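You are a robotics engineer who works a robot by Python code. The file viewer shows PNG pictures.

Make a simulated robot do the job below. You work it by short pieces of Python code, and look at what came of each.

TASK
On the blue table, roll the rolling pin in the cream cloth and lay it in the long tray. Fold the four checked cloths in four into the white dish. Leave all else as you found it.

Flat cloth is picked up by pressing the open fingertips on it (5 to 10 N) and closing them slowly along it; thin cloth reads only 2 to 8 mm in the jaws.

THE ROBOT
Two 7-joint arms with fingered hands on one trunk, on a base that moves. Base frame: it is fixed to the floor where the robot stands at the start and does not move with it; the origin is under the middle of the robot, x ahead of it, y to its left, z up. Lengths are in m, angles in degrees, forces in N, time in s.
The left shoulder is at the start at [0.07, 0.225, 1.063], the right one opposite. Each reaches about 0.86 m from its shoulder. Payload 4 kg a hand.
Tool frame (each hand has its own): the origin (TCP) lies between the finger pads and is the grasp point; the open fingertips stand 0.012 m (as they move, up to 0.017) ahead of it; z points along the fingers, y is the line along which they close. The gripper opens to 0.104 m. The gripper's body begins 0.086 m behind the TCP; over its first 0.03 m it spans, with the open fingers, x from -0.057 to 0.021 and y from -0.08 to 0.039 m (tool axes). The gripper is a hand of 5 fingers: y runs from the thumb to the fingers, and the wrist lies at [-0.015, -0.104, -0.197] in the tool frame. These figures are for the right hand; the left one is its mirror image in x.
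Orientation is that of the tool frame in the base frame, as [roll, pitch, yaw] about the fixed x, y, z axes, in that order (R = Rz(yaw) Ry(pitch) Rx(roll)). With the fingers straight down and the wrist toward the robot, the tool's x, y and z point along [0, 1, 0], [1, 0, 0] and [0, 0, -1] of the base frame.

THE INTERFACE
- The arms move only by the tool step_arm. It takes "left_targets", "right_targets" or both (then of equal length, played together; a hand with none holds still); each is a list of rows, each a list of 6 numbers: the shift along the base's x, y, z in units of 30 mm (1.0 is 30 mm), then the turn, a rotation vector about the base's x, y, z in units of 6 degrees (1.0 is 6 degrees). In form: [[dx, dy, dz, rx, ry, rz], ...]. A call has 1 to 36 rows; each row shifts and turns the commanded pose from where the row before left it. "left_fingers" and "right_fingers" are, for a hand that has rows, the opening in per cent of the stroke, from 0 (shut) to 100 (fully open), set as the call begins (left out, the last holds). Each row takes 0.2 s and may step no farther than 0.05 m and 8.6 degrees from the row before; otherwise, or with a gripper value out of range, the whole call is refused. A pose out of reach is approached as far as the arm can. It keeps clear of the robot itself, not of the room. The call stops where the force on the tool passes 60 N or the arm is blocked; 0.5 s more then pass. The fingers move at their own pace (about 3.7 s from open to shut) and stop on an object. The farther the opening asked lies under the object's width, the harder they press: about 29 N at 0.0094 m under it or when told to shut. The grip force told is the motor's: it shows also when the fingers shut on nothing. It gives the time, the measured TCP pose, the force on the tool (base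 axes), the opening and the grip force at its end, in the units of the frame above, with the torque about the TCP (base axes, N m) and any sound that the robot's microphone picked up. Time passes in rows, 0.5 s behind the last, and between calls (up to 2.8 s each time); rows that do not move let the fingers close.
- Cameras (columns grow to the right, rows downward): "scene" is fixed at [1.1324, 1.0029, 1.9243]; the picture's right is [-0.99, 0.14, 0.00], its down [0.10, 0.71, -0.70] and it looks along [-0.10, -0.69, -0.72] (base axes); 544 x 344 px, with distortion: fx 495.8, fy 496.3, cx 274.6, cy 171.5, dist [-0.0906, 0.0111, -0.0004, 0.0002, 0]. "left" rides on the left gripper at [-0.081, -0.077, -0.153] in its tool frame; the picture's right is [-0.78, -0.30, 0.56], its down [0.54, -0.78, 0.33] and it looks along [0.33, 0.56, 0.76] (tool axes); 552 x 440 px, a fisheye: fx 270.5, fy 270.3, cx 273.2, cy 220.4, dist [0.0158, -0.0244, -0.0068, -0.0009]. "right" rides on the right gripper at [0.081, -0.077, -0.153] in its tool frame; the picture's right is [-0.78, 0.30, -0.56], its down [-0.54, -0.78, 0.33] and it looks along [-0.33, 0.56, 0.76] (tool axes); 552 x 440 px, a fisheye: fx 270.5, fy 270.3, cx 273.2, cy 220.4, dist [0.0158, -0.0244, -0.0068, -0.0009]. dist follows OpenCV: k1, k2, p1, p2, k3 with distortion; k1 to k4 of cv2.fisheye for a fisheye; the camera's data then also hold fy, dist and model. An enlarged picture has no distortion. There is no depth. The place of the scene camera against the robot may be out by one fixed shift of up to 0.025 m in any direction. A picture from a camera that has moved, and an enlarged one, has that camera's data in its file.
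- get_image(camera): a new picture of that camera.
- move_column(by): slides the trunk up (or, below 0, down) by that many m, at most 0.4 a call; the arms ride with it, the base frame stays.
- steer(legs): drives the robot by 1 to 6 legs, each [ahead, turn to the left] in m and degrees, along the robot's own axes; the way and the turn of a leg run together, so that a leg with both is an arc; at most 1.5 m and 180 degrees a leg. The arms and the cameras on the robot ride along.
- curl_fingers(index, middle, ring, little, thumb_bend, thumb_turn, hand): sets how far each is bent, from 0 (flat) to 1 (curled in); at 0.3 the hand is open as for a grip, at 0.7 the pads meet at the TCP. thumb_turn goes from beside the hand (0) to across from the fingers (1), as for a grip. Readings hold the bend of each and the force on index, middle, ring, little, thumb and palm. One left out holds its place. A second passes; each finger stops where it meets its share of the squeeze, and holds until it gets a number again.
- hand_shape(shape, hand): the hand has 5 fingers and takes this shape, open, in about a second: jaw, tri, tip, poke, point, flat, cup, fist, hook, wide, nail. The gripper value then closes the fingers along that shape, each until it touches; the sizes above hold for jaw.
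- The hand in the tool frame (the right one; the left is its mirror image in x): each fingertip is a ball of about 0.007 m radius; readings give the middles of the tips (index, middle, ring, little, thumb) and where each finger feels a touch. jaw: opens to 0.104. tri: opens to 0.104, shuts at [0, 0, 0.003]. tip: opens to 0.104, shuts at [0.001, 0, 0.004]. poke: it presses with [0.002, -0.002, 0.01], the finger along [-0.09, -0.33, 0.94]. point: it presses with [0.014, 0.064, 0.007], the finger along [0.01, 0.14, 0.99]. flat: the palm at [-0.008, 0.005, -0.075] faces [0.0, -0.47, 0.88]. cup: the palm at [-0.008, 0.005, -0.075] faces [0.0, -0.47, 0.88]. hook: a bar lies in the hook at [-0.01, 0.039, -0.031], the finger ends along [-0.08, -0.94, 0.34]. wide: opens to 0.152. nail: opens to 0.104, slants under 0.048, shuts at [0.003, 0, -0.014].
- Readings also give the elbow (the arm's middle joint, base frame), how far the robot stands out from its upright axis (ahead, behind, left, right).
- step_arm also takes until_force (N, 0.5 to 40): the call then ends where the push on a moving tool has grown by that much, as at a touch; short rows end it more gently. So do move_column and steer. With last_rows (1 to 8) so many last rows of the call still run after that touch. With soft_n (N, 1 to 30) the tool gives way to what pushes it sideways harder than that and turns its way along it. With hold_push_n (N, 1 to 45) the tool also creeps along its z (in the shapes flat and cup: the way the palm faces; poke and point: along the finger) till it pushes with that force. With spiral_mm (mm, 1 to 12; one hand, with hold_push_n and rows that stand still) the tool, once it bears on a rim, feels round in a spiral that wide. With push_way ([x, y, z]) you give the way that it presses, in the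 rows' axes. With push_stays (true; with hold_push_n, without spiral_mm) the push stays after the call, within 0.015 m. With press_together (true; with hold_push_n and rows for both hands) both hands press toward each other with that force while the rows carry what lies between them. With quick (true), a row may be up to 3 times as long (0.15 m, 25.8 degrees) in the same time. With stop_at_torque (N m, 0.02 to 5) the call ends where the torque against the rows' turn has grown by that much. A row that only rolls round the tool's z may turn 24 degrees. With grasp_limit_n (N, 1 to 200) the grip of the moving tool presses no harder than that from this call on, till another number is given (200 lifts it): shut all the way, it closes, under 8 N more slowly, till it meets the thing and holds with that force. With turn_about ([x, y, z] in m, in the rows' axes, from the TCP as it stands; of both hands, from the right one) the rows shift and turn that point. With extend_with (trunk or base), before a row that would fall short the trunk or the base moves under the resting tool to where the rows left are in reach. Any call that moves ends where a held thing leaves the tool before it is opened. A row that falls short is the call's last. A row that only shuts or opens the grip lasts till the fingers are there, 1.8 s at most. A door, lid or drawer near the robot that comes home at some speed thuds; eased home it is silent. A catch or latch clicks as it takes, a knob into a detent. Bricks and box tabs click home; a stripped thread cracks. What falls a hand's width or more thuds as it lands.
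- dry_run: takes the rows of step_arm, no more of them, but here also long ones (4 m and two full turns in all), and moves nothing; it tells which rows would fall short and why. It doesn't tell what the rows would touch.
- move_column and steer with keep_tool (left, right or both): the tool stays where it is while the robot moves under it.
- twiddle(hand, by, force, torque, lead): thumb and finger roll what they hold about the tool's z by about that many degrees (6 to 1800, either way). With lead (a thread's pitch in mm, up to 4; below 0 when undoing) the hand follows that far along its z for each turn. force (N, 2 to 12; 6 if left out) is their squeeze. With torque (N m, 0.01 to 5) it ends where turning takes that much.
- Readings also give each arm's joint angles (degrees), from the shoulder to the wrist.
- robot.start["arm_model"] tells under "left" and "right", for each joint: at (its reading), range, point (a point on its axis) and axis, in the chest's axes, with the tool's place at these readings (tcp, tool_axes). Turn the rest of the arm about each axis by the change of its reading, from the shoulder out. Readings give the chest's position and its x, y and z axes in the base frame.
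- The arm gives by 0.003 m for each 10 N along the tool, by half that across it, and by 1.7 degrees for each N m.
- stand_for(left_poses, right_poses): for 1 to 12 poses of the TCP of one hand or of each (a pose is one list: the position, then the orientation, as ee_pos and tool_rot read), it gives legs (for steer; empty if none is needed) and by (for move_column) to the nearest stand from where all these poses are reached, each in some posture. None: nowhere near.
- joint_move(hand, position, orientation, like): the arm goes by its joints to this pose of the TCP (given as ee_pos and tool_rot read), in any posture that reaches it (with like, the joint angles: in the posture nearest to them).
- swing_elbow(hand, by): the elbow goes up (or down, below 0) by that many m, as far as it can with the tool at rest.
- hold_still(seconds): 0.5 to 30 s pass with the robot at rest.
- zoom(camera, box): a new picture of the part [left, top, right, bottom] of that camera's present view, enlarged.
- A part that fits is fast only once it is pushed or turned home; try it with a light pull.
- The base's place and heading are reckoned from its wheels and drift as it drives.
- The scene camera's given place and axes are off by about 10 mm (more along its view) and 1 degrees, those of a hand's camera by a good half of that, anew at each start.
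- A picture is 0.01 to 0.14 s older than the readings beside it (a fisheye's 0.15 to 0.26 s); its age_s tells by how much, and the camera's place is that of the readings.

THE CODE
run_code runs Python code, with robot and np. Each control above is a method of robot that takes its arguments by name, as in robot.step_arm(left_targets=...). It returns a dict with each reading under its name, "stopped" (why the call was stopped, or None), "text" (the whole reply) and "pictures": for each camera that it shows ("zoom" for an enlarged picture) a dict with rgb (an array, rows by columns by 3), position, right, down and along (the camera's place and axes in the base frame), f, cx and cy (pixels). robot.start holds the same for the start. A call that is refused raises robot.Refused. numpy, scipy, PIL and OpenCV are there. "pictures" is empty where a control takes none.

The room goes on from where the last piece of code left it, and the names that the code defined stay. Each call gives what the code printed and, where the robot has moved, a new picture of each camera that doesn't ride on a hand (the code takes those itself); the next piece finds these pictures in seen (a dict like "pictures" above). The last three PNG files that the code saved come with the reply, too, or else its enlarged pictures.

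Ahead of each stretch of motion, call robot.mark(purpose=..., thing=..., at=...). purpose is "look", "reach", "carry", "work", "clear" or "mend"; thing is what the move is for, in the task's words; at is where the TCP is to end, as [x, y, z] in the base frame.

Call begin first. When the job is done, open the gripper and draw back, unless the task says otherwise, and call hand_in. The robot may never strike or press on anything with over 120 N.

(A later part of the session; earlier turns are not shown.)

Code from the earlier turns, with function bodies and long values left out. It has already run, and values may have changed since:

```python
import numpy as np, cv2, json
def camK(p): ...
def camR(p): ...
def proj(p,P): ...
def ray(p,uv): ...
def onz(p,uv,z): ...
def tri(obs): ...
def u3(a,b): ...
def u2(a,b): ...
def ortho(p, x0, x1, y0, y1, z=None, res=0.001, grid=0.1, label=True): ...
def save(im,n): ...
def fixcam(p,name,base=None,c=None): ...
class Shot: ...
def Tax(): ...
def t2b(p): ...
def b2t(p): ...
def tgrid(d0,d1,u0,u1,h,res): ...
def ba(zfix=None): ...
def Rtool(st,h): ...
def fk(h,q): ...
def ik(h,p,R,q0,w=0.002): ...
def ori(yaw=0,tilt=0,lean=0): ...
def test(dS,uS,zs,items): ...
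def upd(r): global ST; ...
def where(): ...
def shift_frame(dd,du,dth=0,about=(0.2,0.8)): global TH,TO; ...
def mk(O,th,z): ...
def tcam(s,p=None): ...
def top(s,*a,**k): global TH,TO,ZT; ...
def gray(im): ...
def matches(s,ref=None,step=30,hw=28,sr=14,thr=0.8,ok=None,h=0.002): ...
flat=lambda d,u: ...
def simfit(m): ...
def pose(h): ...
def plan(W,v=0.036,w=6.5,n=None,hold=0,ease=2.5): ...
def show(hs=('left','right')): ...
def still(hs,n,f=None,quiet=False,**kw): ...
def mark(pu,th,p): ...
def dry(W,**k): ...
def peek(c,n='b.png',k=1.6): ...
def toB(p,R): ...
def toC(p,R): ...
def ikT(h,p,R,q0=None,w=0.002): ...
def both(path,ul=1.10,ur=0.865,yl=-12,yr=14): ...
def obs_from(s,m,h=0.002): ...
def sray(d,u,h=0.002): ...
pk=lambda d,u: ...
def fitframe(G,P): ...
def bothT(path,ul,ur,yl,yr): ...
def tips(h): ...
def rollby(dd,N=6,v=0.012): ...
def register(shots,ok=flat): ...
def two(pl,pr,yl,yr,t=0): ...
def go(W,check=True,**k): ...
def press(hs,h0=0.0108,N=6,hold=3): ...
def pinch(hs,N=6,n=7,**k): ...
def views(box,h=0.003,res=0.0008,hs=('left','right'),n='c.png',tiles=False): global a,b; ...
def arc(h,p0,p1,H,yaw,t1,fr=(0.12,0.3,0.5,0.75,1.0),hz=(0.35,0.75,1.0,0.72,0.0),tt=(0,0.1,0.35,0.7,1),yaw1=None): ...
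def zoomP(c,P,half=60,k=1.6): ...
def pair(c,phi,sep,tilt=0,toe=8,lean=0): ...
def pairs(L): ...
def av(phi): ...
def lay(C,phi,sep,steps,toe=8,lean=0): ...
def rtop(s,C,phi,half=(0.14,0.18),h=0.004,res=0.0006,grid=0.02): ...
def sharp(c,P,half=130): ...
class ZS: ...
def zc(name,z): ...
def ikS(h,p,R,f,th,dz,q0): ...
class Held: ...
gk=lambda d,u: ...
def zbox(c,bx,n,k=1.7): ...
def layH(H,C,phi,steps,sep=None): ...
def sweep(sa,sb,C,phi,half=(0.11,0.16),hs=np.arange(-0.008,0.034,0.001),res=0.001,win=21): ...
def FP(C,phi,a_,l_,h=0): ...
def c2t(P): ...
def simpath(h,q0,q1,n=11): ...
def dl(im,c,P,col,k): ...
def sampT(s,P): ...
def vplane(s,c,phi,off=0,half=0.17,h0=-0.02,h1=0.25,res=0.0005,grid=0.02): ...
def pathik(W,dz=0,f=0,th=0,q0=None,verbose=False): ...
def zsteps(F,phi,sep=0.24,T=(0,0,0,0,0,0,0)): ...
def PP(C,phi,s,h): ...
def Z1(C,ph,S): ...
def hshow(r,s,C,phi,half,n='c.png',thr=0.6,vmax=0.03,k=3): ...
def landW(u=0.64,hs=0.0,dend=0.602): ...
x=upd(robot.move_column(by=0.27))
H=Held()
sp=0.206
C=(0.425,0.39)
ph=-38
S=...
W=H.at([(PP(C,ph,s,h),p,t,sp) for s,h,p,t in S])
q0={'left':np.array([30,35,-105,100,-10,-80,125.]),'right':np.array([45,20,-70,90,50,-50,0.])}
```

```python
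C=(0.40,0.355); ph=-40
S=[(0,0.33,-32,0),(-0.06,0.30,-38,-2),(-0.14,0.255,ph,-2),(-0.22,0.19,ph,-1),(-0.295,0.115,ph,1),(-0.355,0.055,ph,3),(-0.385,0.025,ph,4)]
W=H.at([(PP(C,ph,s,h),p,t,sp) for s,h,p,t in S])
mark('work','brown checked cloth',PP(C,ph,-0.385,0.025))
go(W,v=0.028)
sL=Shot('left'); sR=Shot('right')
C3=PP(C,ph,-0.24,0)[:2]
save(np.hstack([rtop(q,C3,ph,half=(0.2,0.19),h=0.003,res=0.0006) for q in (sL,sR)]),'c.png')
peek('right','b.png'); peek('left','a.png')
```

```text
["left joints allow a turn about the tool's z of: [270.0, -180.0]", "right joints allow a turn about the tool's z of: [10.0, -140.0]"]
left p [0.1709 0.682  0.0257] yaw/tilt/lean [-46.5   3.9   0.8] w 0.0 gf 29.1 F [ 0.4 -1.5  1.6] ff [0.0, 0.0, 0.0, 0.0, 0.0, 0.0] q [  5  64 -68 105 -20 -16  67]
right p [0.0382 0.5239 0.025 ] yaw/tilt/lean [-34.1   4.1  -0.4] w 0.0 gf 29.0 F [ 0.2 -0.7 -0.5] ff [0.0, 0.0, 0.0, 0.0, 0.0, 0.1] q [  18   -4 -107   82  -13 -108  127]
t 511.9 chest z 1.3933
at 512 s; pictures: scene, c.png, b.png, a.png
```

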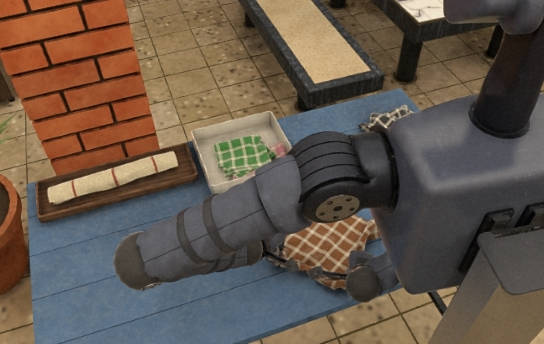

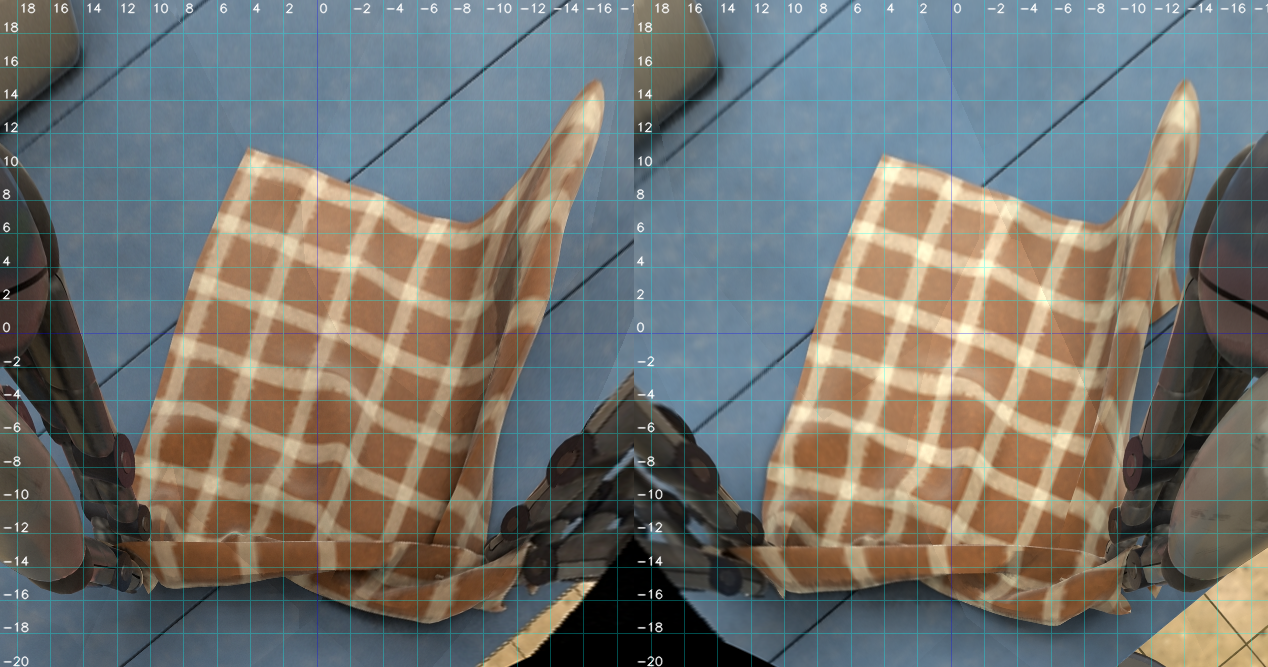

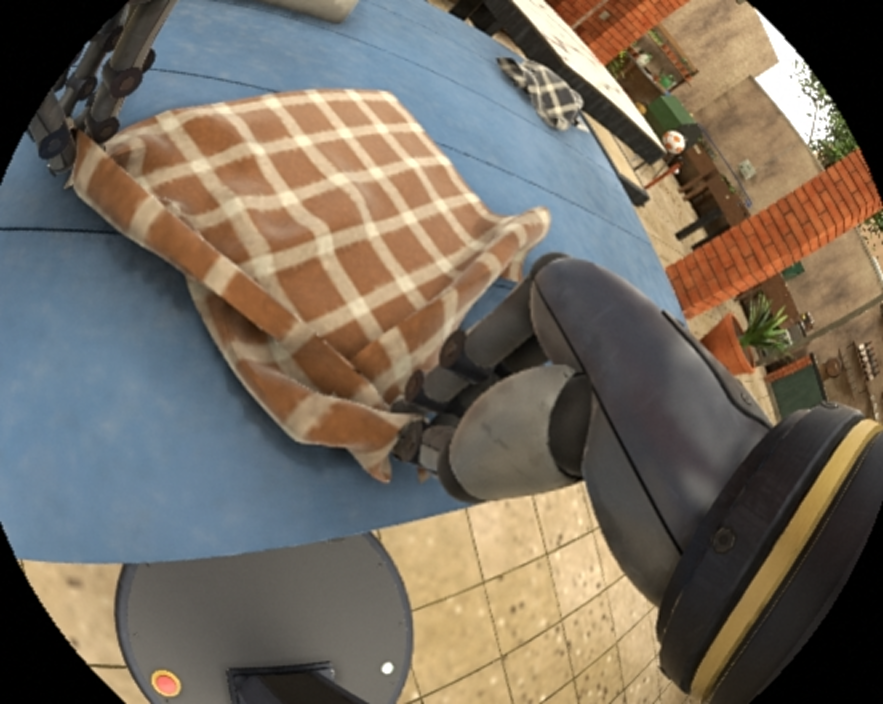

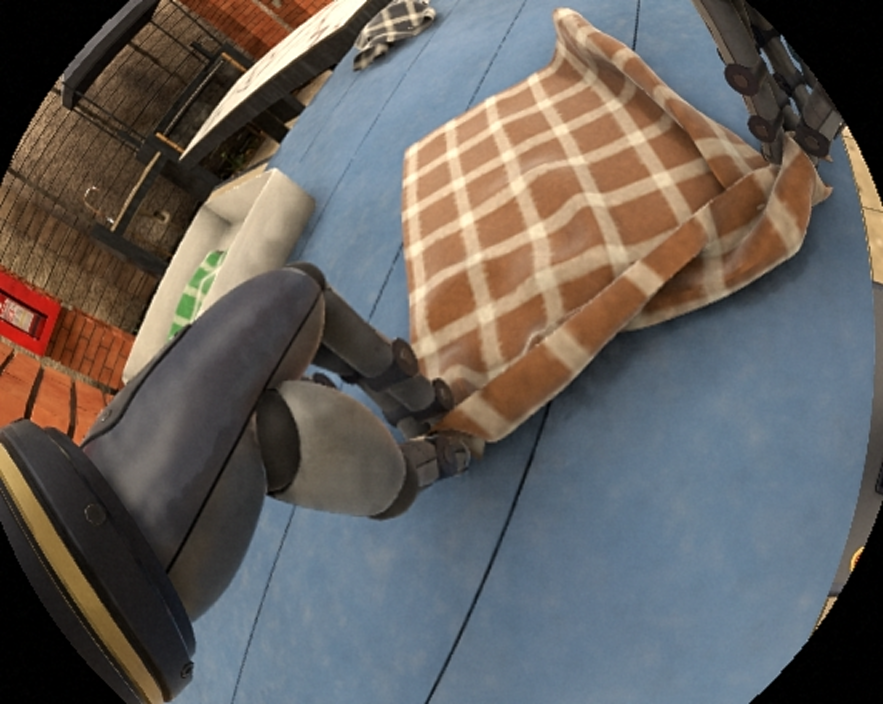

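```python
Q=np.array(FP(C3,ph,0.109,0.040,0)); print(Q)
pq=Q[:2]+0.036*av(167)[:2]
mark('reach','brown checked cloth',(*pq,0.012))
still(['right'],7,f={'right':38},quiet=True)
R0=pose('right')
W={'right':[(R0[0]+[0.002,0,0.045],R0[1]),((0.13,0.48,0.11),ori(0,2,0)),((0.24,0.465,0.09),ori(40,1,0)),((*pq,0.05),ori(58,0,0))]}
go(W,v=0.03)
sL=sharp('left',(*pq,0),80); sR=Shot('right')
save(np.hstack([top(q,0.22,0.38,0.40,0.56,h=0.002,res=0.0003,grid=0.02) for q in (sL,sR)]),'c.png')
peek('left','a.png')
```

```text
[0.3254 0.4698 0.    ]
["right joints allow a turn about the tool's z of: [10.0, -140.0]"]
["right joints allow a turn about the tool's z of: [100.0, 0.0]"]
right p [0.2904 0.4784 0.0504] yaw/tilt/lean [57.9  0.1  0.2] w 0.0395 gf 0.1 F [-2.2 -0.9 -0.8] ff [0.1, 0.1, 0.0, 0.0, 0.1, 0.0] q [  63   10 -116   72   54  -18   22]
t 518.4 chest z 1.3929
at 518 s; pictures: scene, c.png, a.png
```

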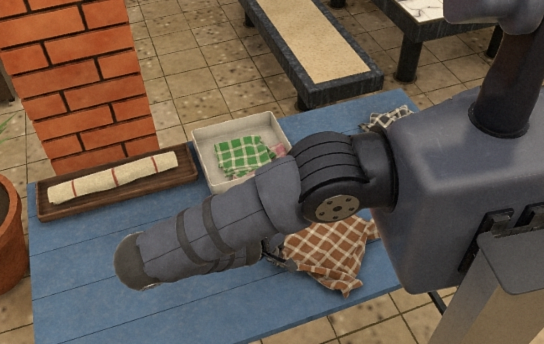

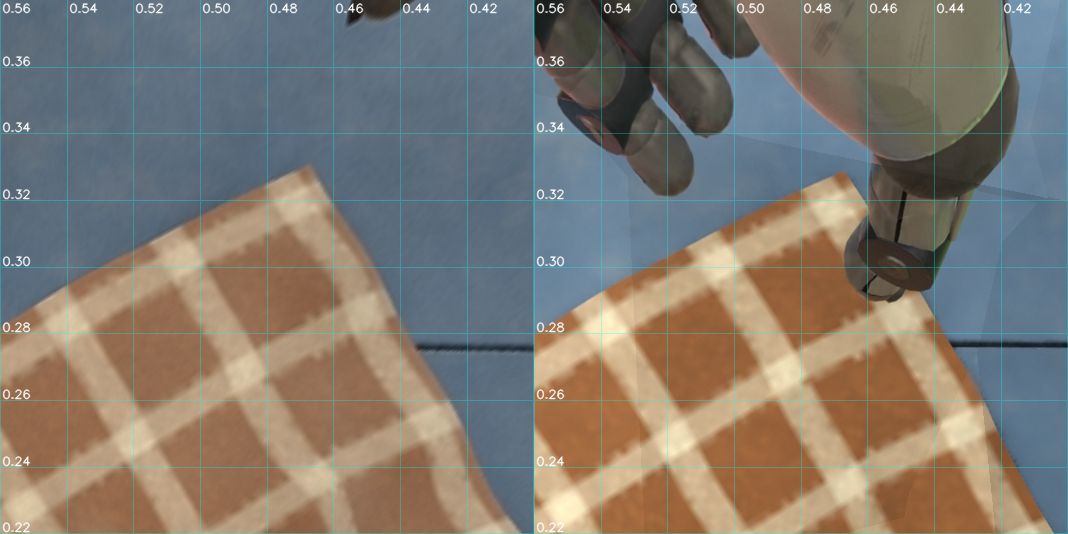

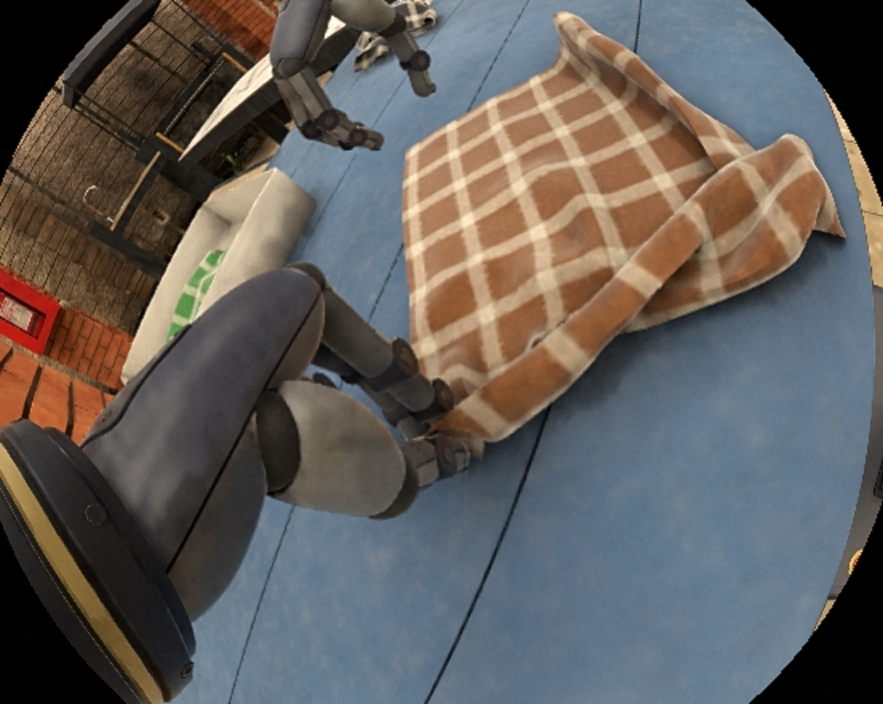

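```python
pq=np.array([0.292,0.478])
go({'right':[((*pq,0.015),ori(58,0,0))]},v=0.014,quiet=True)
press(['right'],h0=0.0105,N=7)
pinch(['right'],N=7,n=9)
zR,_=zoomP('right',(*pq,0.01),half=70)
```

```text
["right joints allow a turn about the tool's z of: [90.0, 0.0]"]
["right joints allow a turn about the tool's z of: [80.0, 0.0]"]
right p [0.2926 0.479  0.0112] yaw/tilt/lean [58.3 -0.2  0.2] w 0.0378 gf 0.0 F [-1.4 -2.2  8.5] ff [0.0, 0.0, 0.0, 0.1, 0.0, 0.0] q [  61    5 -123   62   62  -11   16]
t 521.3 chest z 1.3929
["right joints allow a turn about the tool's z of: [80.0, 0.0]"]
right p [0.2936 0.4786 0.0114] yaw/tilt/lean [58.2 -0.   0.1] w 0.0 gf 29.3 F [ 1.9 -1.3  7.6] ff [0.0, 0.0, 0.0, 0.1, 0.0, 0.0] q [  61    5 -122   62   62  -11   16]
t 525.1 chest z 1.3929
right [[0.0083, 0.0049, 0.005], [-0.0078, 0.0004, 0.0033], [-0.0274, -0.0004, 0.0002], [0.0013, 0.0015, 0.0006]]
at 525 s; pictures: scene, 1637_zoom.png
```

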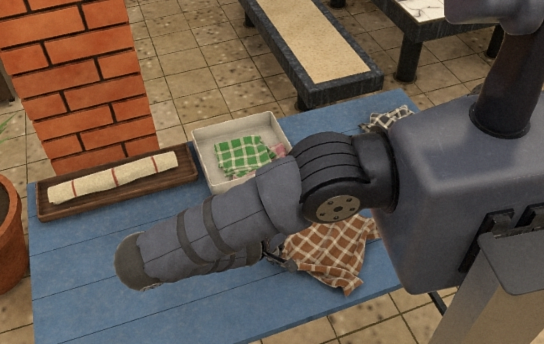

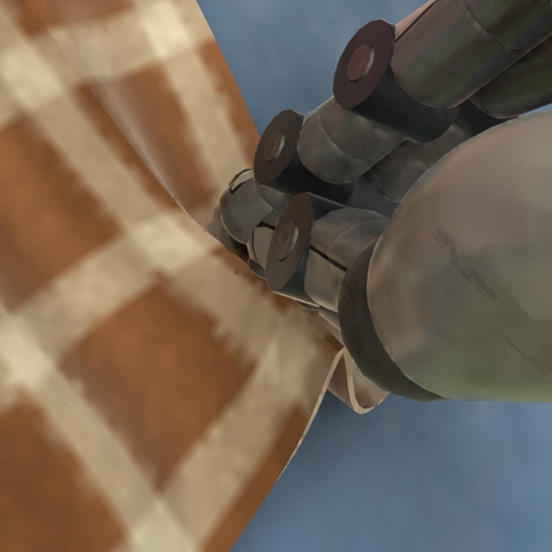

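```python
go({'right':[((*pq,0.042),ori(58,1,0))]},v=0.012)
sL=sharp('left',(*pq,0),80); sR=Shot('right')
save(np.hstack([top(q,0.22,0.38,0.40,0.56,h=0.002,res=0.0003,grid=0.02) for q in (sL,sR)]),'c.png')
zL,_=zoomP('left',(*pq,0.02),half=45)
```

```text
["right joints allow a turn about the tool's z of: [90.0, 0.0]"]
right p [0.2906 0.477  0.0379] yaw/tilt/lean [57.8  0.5 -0.2] w 0.0 gf 3.2 F [-0.4 -0.5 -1.2] ff [0.1, 0.0, 0.0, 0.1, 0.0, 0.0] q [  60   10 -116   70   52  -17   20]
t 526.8 chest z 1.3929
at 527 s; pictures: scene, c.png
```

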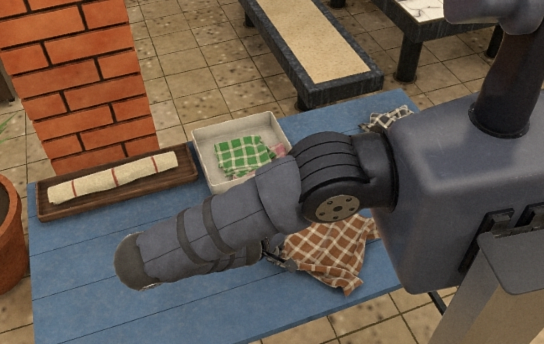

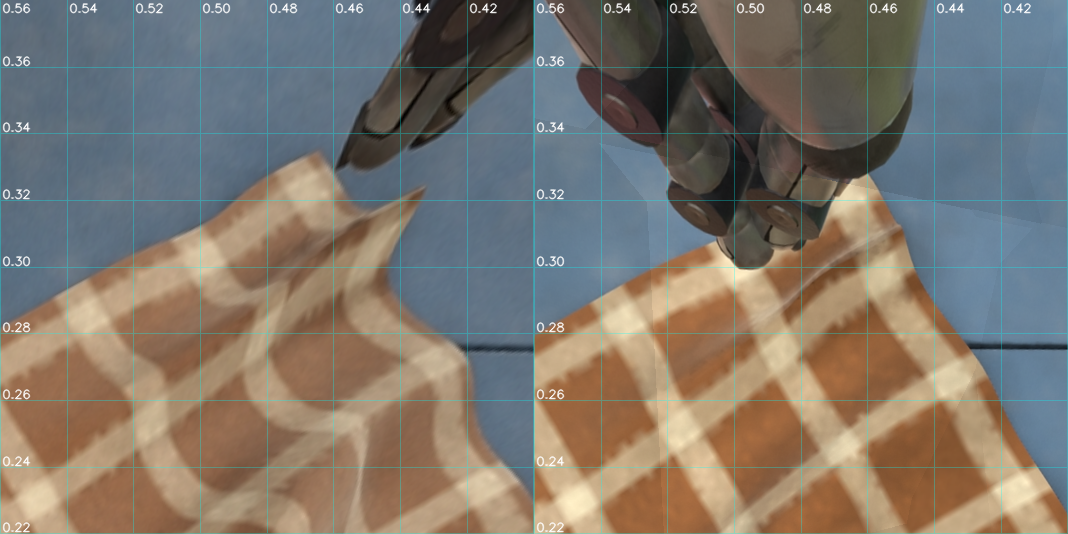

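```python
pq=np.array([0.292,0.474])
mark('mend','brown checked cloth',(*pq,0.011))
go({'right':[((*pq,0.04),ori(44,2.5,0))]},f={'right':36},n=6,quiet=True)
go({'right':[((*pq,0.015),ori(42,2.5,0))]},v=0.012,quiet=True)
press(['right'],h0=0.0105,N=7)
pinch(['right'],N=7,n=9)
zR,_=zoomP('right',(*pq,0.01),half=70)
```

```text
["right joints allow a turn about the tool's z of: [80.0, -20.0]"]
["right joints allow a turn about the tool's z of: [70.0, -20.0]"]
["right joints allow a turn about the tool's z of: [70.0, -10.0]"]
right p [0.2917 0.4748 0.0117] yaw/tilt/lean [42.2  2.4  0.1] w 0.0365 gf 0.1 F [-0.8 -1.3  5.8] ff [0.0, 0.0, 0.1, 0.1, 0.1, 0.0] q [ 45  12 -97  69  25 -27  37]
t 530.9 chest z 1.3928
["right joints allow a turn about the tool's z of: [70.0, -10.0]"]
right p [0.292  0.4766 0.0107] yaw/tilt/lean [42.4  2.6  0.1] w 0.0 gf 28.6 F [-2.3 -1.3  7.9] ff [0.0, 0.0, 0.1, 0.0, 0.1, 0.0] q [ 45  12 -96  68  25 -26  37]
t 534.5 chest z 1.3929
right [[0.0071, 0.0007, 0.0039], [-0.0107, 0.0021, 0.0041], [-0.0285, 0.0004, -0.0002], [-0.0012, -0.0076, 0.0019]]
at 535 s; pictures: scene, 1671_zoom.png
```

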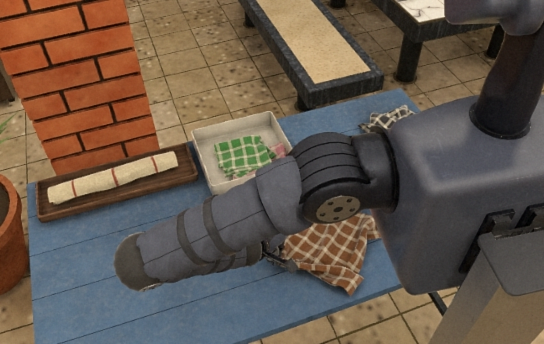

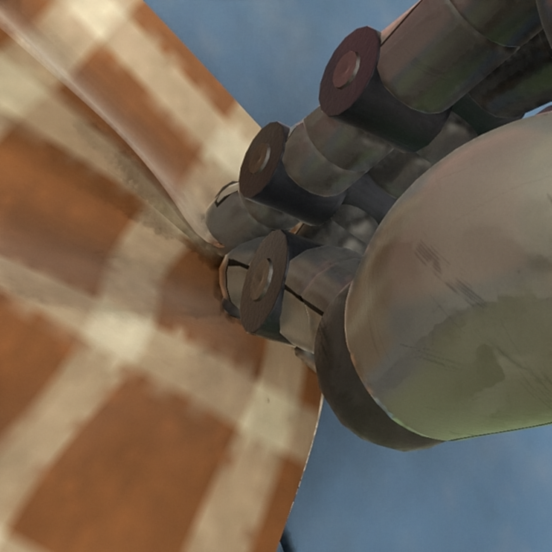

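```python
L0,R0=pose('left'),pose('right'); print(np.linalg.norm((L0[0]-R0[0])[:2]))
C=(0.35,0.555); ph=29; sp=0.25
Wa={'left':[(L0[0]+[0,-0.002,0.03],ori(-38,3,0)),((0.175,0.665,0.13),ori(-10,0,0))],'right':[(R0[0]+[0,0,0.04],ori(42,2,0)),((0.29,0.46,0.13),ori(40,0,0))]}
Wb=pairs([((0.27,0.555,0.225),29,0.243,-4,10),((*C,0.275),ph,sp,-3,8)])
Wup={h:Wa[h]+Wb[h] for h in Wa}
S=[(-0.05,0.222,-3),(-0.12,0.19,-4),(-0.19,0.135,-3),(-0.25,0.075,0),(-0.30,0.025,3)]
Wl=pairs([(PP(C,ph,s,h),ph,sp,t,8) for s,h,t in S])
cc=PP(C,ph,-0.19,0.012)
Wp=pairs([(PP(C,ph,-0.24,0.09),-15,0.22,2,8),(cc,ph-90,0.205,2,8)])
W={h:Wup[h]+Wl[h]+Wp[h] for h in Wa}
print(pathik(W,verbose=True)); r=dry(W)
```

```text
0.23855754022876755
left [0.17  0.68  0.056] [ -1.  66. -60. 113. -13. -25.  65.] 0.0 0.0
left [0.175 0.665 0.13 ] [ -1.  64. -55. 131.  -7. -61.  78.] 0.0 0.0
left [0.211 0.661 0.225] [ 39.  62. -77. 140.  18. -95. 104.] 0.0 0.0
left [0.289 0.664 0.275] [ 65.  62. -88. 132.  35. -91. 103.] 0.0 0.0
left [0.246 0.64  0.222] [ 49.  56. -84. 133.  22. -96. 108.] 0.0 0.0
left [0.184 0.606 0.19 ] [-18.   7. -21. 135. -26. -94.  45.] 0.0 0.0
left [0.123 0.572 0.135] [-26.  11. -34. 130. -36. -87.  62.] 0.0 0.0
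left [0.071 0.543 0.075] [-28.  14. -46. 118. -47. -82.  81.] 0.0 0.0
left [0.027 0.519 0.025] [-27.  12. -54. 104. -56. -80.  95.] 0.0 0.0
left [0.169 0.545 0.09 ] [ -1.  40. -56. 120. -12. -61.  58.] 0.0 0.0
left [0.273 0.513 0.012] [ 18.  32. -53.  83.  56. -36. -33.] 0.0 0.0
right [0.292 0.477 0.051] [ 32.  13. -71.  77.  27. -41.  13.] 0.0 0.0
right [0.29 0.46 0.13] [ 38.  18. -71.  92.  29. -54.  20.] 0.0 0.0
right [0.329 0.449 0.225] [ 58.  19. -78.  94.  46. -62.  26.] 0.0 0.0
right [0.411 0.446 0.275] [ 68.  13. -77.  78.  57. -60.  18.] 0.0 0.0
right [0.367 0.421 0.222] [ 58.  20. -75.  88.  49. -59.  20.] 0.0 0.0
right [0.306 0.387 0.19 ] [ 48.  28. -73. 100.  42. -60.  22.] 0.0 0.0
right [0.244 0.354 0.135] [ 31.  35. -65. 107.  33. -56.  17.] 0.0 0.0
right [0.192 0.324 0.075] [ 13.  39. -56. 106.  26. -45.  10.] 0.0 0.0
right [0.148 0.3   0.025] [  6.  43. -57. 102.  21. -30.  12.] 0.0 0.0
right [0.112 0.332 0.09 ] [-10.  30. -52. 121. -24. -69.  61.] 0.0 0.0
right [0.094 0.413 0.012] [-13.  -2. -52.  89. -50. -87. 100.] 0.0 0.0
{'left': (np.float64(4.0), 0.0), 'right': (np.float64(21.0), 0.0)}
every row is in reach
at 535 s; pictures: scene
```

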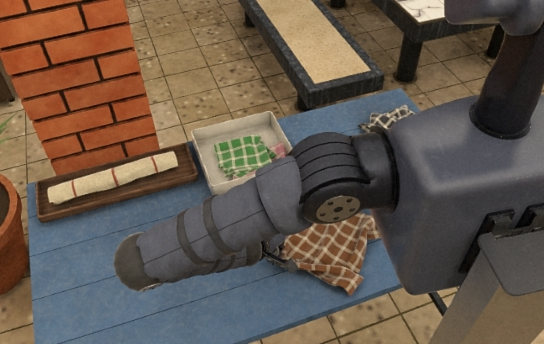

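```python
mark('work','brown checked cloth',(*C,0.275))
go(Wup,v=0.024)
peek('left','a.png'); peek('right','b.png')
zS,_=zoomP('scene',(*C,0.15),half=75)
```

```text
["left joints allow a turn about the tool's z of: [260.0, -70.0]", "right joints allow a turn about the tool's z of: [110.0, -70.0]"]
left p [0.2895 0.6645 0.2749] yaw/tilt/lean [21.1 -3.2  0.3] w 0.0 gf 28.8 F [-0.8 -0.1  0.1] ff [0.0, 0.0, 0.1, 0.0, 0.0, 0.0] q [  26   51  -42  132   23 -104   81]
right p [0.4105 0.4431 0.2711] yaw/tilt/lean [37.  -3.  -0.2] w 0.0 gf 28.9 F [-0.7 -0.9 -2.2] ff [0.0, 0.0, 0.0, 0.0, 0.0, 0.0] q [ 73  14 -86  79  62 -54  22]
t 538.4 chest z 1.3923
at 539 s; pictures: scene, a.png, b.png
```

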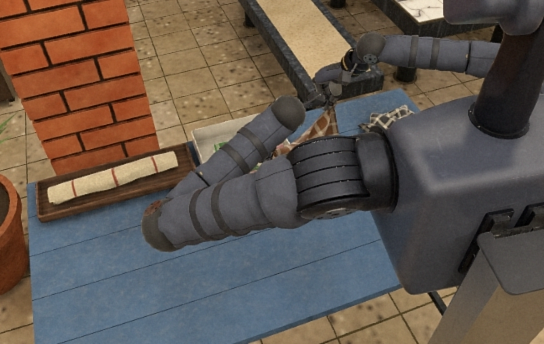

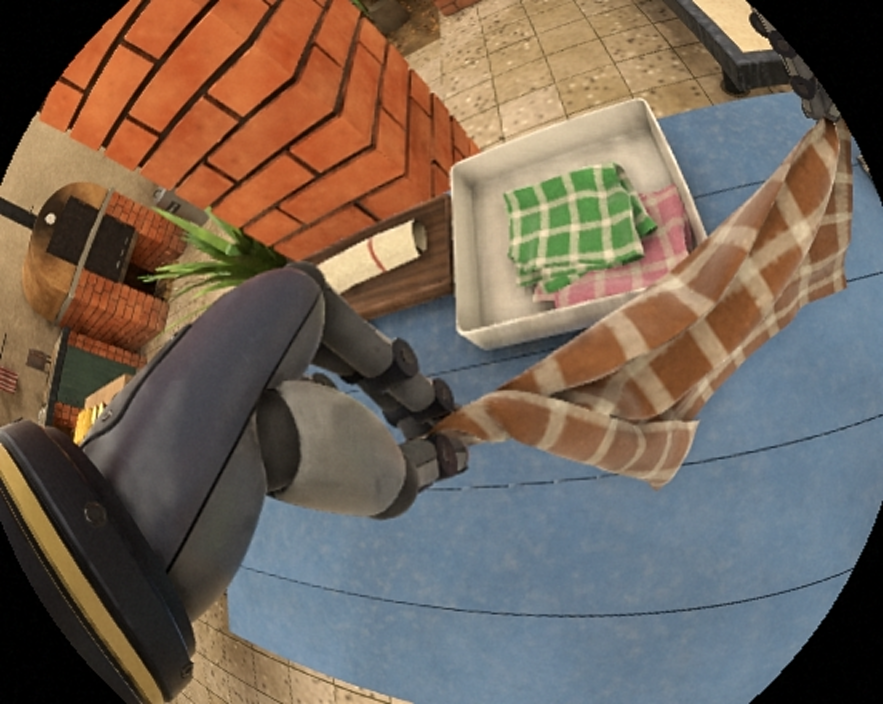

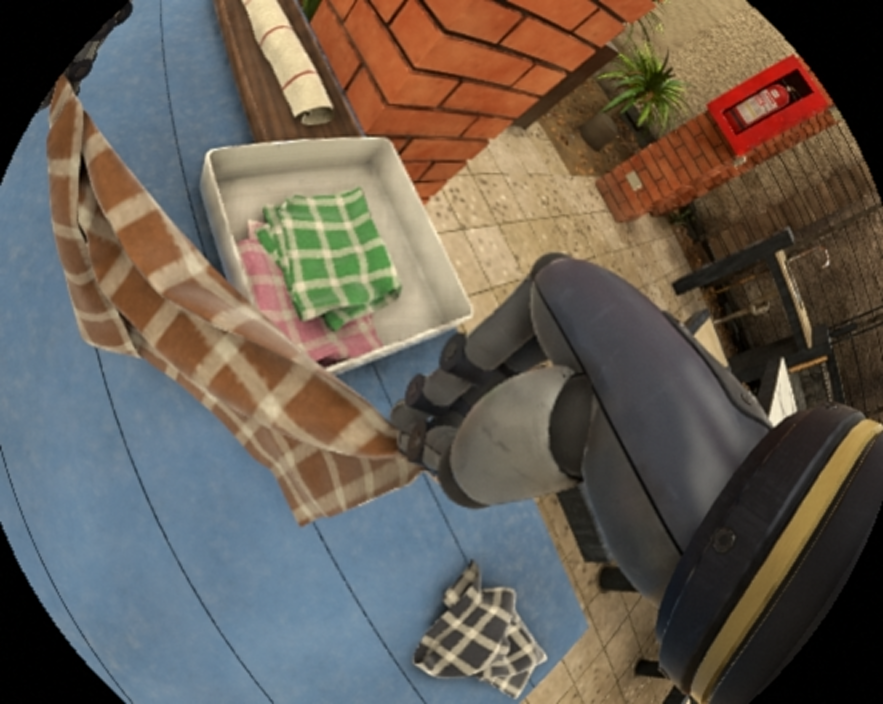

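```python
sL=Shot('left',tiles=False); sR=Shot('right',tiles=False); cL,cR=tcam(sL),tcam(sR)
for nm,a,b in [('left corner',(660,487),(87,342)),('left fold',(697,420),(137,357)),('right corner',(846,288),(301,525))]:
    P=tri([(cL,np.array(a)/1.6),(cR,np.array(b)/1.6)]); print(nm,P,np.round([(P[0][:2]-C)@av(ph)[:2],(P[0][:2]-C)@av(ph+90)[:2]],3))
zL=zbox('left',[250,190,470,330],'a.png',k=1.8)
zR=zbox('right',[15,20,160,260],'b.png',k=1.8)
```

```text
left corner (array([0.2696, 0.5942, 0.0701]), [0.0088, 0.0088]) [-0.051  0.073]
left fold (array([0.3104, 0.5584, 0.1025]), [0.0066, 0.0066]) [-0.033  0.022]
right corner (array([0.3836, 0.3958, 0.0843]), [0.003, 0.003]) [-0.048 -0.155]
at 540 s; pictures: a.png, b.png
```

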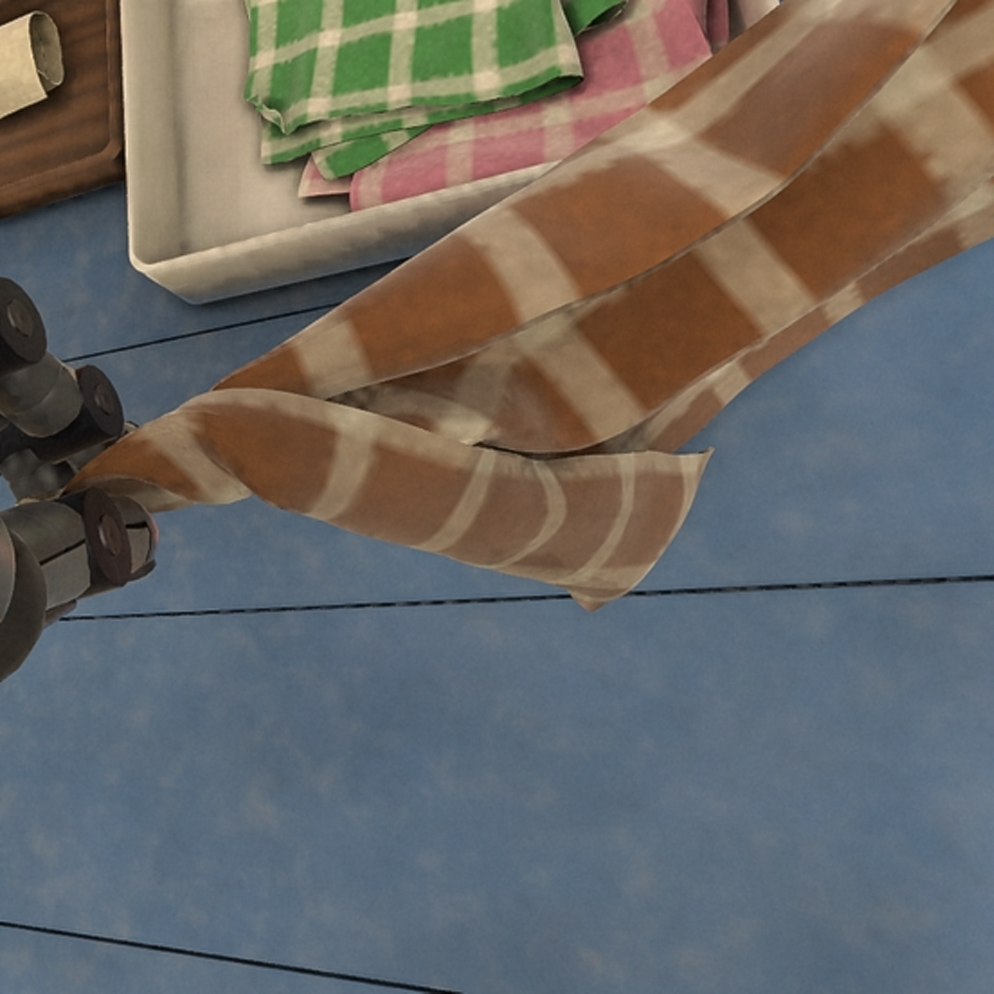

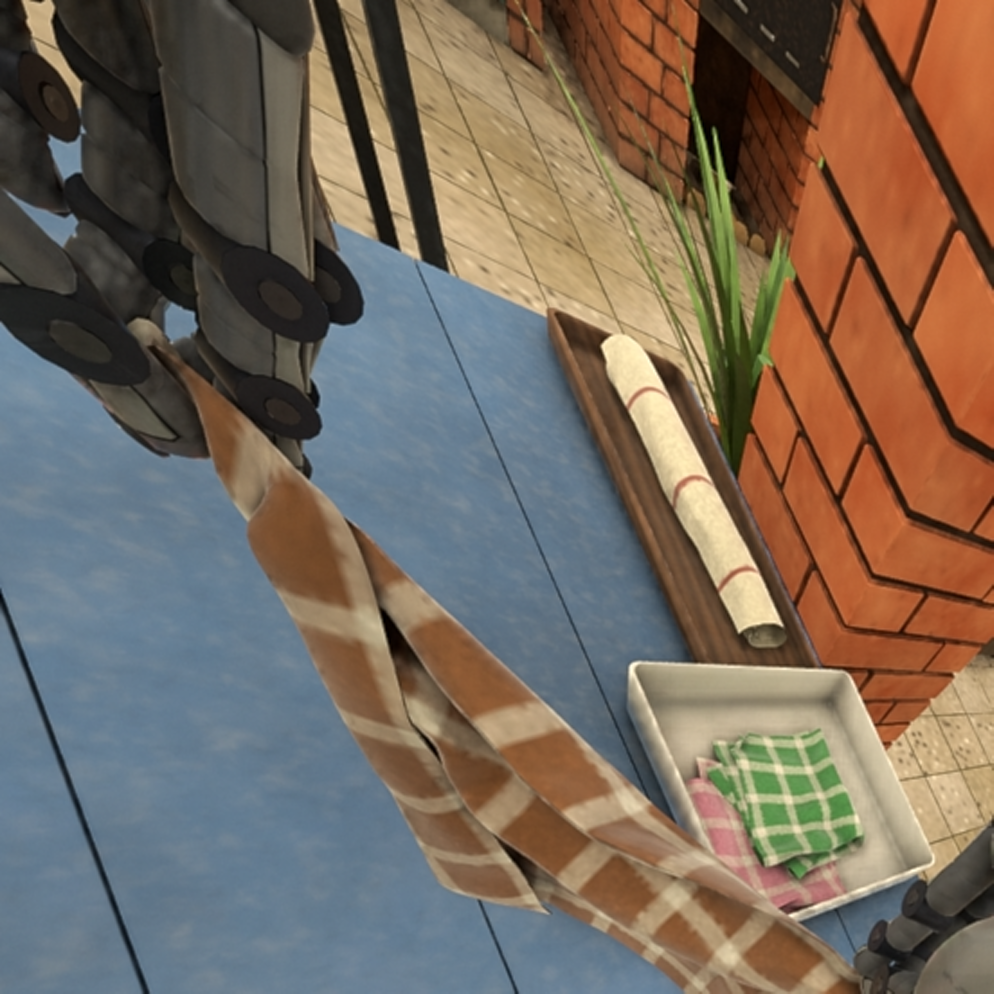

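```python
sp=0.256
S=[(0.025,0.245,-3),(-0.02,0.20,-3),(-0.08,0.18,-3),(-0.15,0.158,-3),(-0.215,0.105,-1),(-0.265,0.055,1),(-0.297,0.025,3)]
Wl=pairs([(PP(C,ph,s,h),ph,sp,t,8) for s,h,t in S])
go(Wl,v=0.025)
sL=Shot('left'); sR=Shot('right')
C3=PP(C,ph,-0.19,0)[:2]
save(np.hstack([rtop(q,C3,ph,half=(0.17,0.21),h=0.002,res=0.0006) for q in (sL,sR)]),'c.png')
peek('right','b.png'); peek('left','a.png')
```

```text
["left joints allow a turn about the tool's z of: [150.0, -80.0]", "right joints allow a turn about the tool's z of: [160.0, -50.0]"]
left p [0.0278 0.5226 0.0248] yaw/tilt/lean [20.9  2.9 -0.1] w 0.0 gf 29.3 F [ 0.9 -1.1  1.8] ff [0.0, 0.0, 0.0, 0.0, 0.0, 0.1] q [ -4  22 -82 104 -38 -98 113]
right p [0.1519 0.2984 0.0251] yaw/tilt/lean [37.   2.9 -0.1] w 0.0 gf 29.1 F [-0.9 -0.1 -1.3] ff [0.1, 0.1, 0.1, 0.0, 0.1, 0.1] q [ 28  48 -87 102   2 -26  48]
t 545.1 chest z 1.3933
at 545 s; pictures: scene, c.png, b.png, a.png
```

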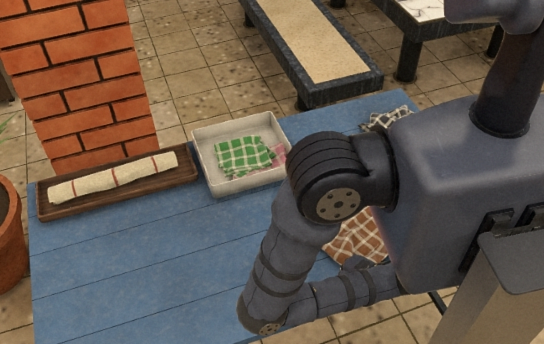

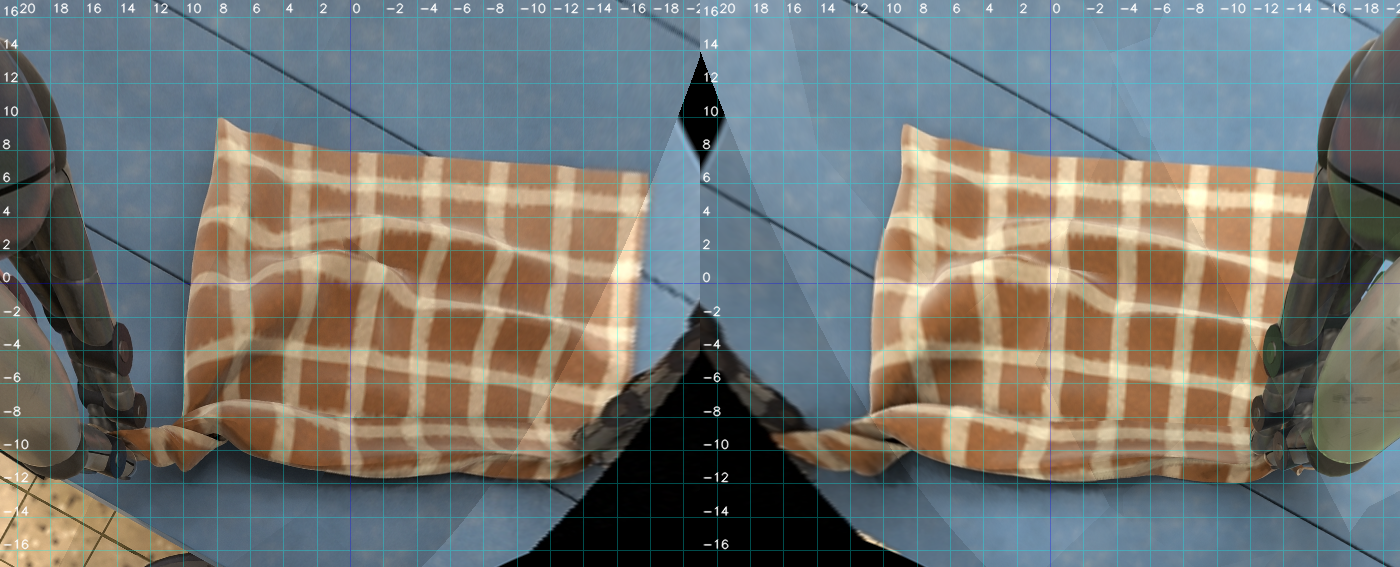

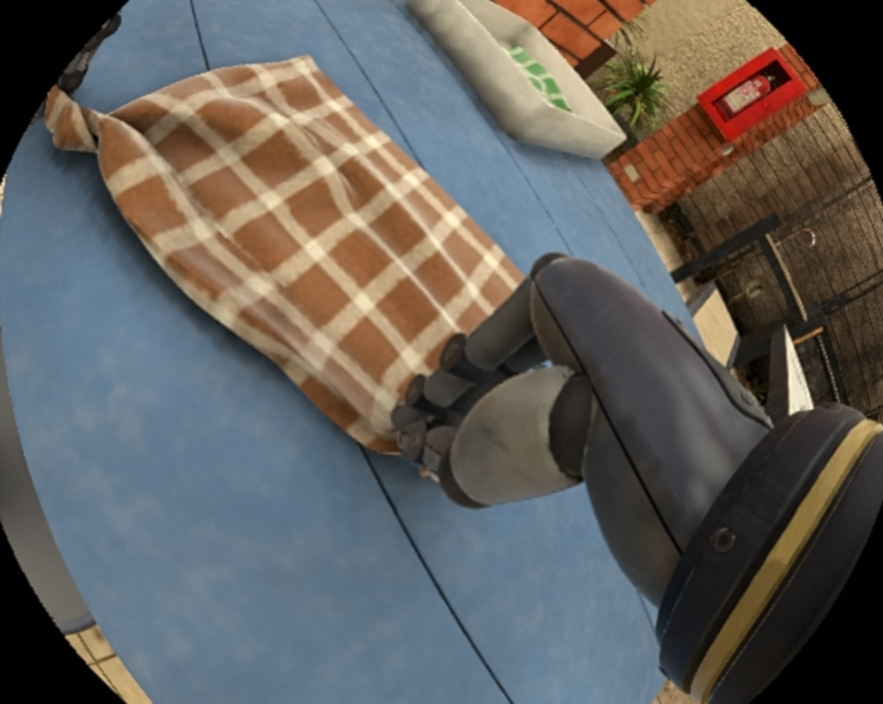

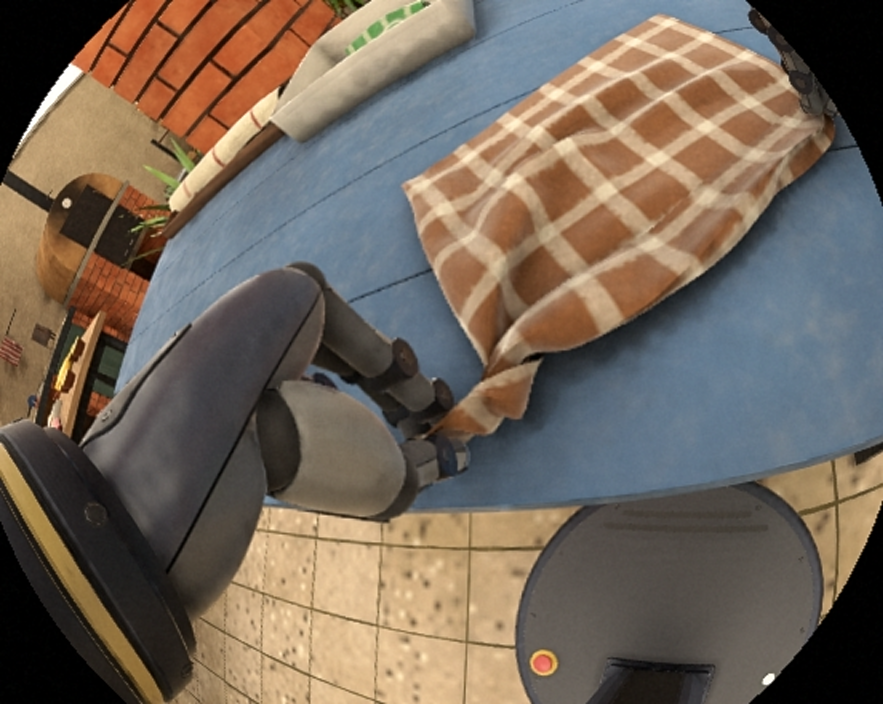

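```python
mark('mend','brown checked cloth',PP(C,ph,-0.305,0.08))
go(pairs([(PP(C,ph,-0.302,0.055),ph,sp,8,8),(PP(C,ph,-0.305,0.085),ph,sp,14,8)]),v=0.016)
peek('right','b.png'); peek('left','a.png')
zS,_=zoomP('scene',PP(C,ph,-0.28,0.04),half=60)
```

```text
["left joints allow a turn about the tool's z of: [260.0, -60.0]", "right joints allow a turn about the tool's z of: [150.0, -270.0]"]
left p [0.0211 0.5193 0.0855] yaw/tilt/lean [21.1 14.3  0.2] w 0.0 gf 28.6 F [ 0.1 -1.3 -0.4] ff [0.0, 0.0, 0.1, 0.1, 0.0, 0.1] q [ -15   18  -77  109  -60 -103  103]
right p [0.1456 0.2956 0.0852] yaw/tilt/lean [36.9 14.2  0. ] w 0.0 gf 28.7 F [-0.2 -1.6 -1.6] ff [0.1, 0.0, 0.1, 0.0, 0.0, 0.1] q [ 16  56 -74 112 -12 -20  55]
t 546.9 chest z 1.3927
at 547 s; pictures: scene, b.png, a.png
```

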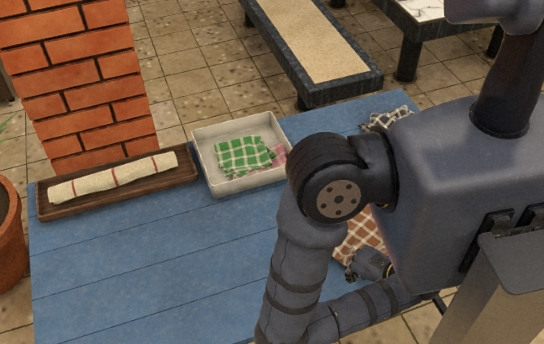

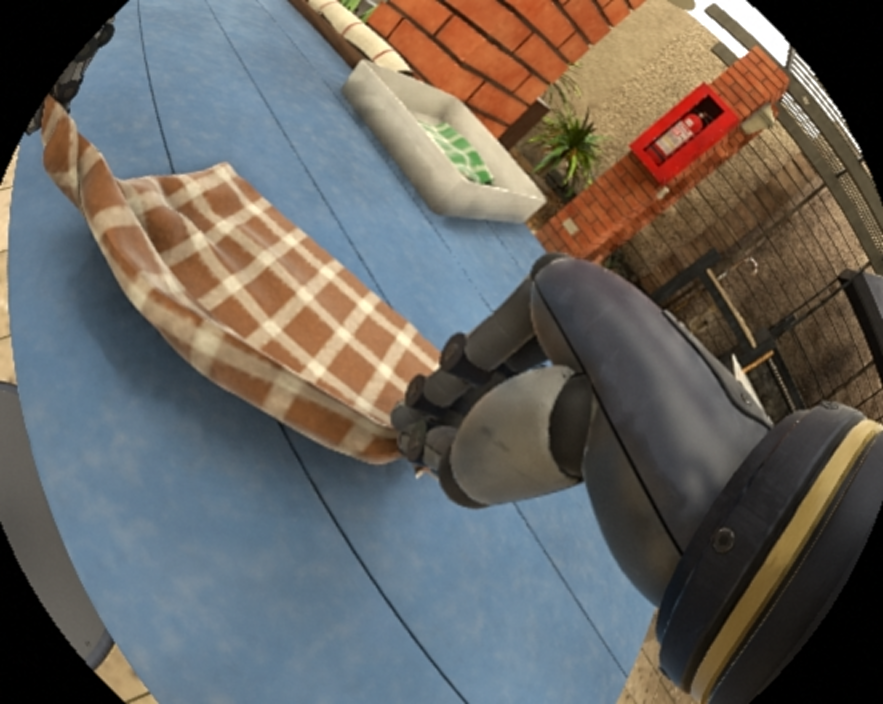

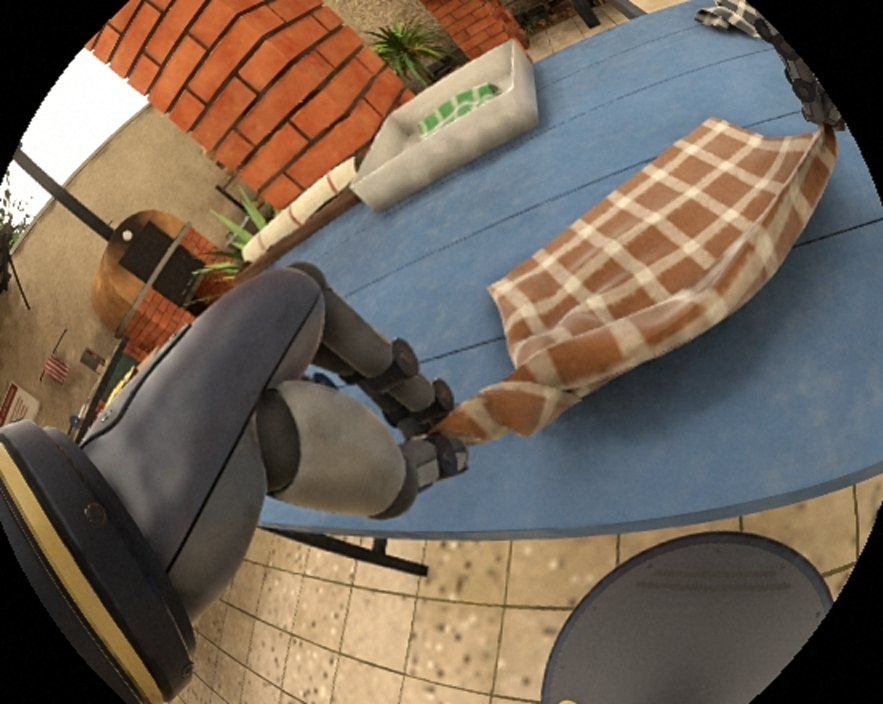

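```python
mark('clear','brown checked cloth',PP(C,ph,-0.30,0.02))
go(pairs([(PP(C,ph,-0.312,0.05),ph,sp,6,8),(PP(C,ph,-0.316,0.02),ph,sp,0,8)]),v=0.016,quiet=True)
still(['left','right'],7,f={'left':38,'right':38},quiet=True)
L0,R0=pose('left'),pose('right')
W={'left':[(L0[0]+[0,0,0.04],L0[1]),((0.09,0.52,0.11),ori(0,2,0)),((0.17,0.49,0.12),ori(-30,2,0))],
   'right':[(R0[0]+[0,0,0.04],R0[1]),((0.135,0.30,0.10),ori(12,2,0)),((0.13,0.30,0.115),ori(-20,2,0))]}
go(W,v=0.028)
sL=Shot('left'); sR=Shot('right')
save(np.hstack([rtop(q,C3,ph,half=(0.19,0.21),h=0.002,res=0.0006) for q in (sL,sR)]),'c.png')
peek('right','b.png'); peek('left','a.png')
```

```text
["left joints allow a turn about the tool's z of: [150.0, -60.0]", "right joints allow a turn about the tool's z of: [160.0, -290.0]"]
["left joints allow a turn about the tool's z of: [150.0, -60.0]", "right joints allow a turn about the tool's z of: [160.0, -290.0]"]
["left joints allow a turn about the tool's z of: [280.0, -90.0]", "right joints allow a turn about the tool's z of: [80.0, -100.0]"]
left p [0.1694 0.4907 0.1199] yaw/tilt/lean [-30.1   1.8  -0.3] w 0.0403 gf 0.0 F [-0.8  0.4  0.2] ff [0.0, 0.1, 0.0, 0.1, 0.0, 0.0] q [ 12  37 -67 122  -6 -67  56]
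right p [0.1305 0.3006 0.1157] yaw/tilt/lean [-20.1   1.9   0.2] w 0.0391 gf 0.1 F [-0.1  0.3 -0.2] ff [0.0, 0.1, 0.1, 0.1, 0.0, 0.0] q [ 11  39 -71 124 -16 -86  86]
t 554.3 chest z 1.393
at 554 s; pictures: scene, c.png, b.png, a.png
```

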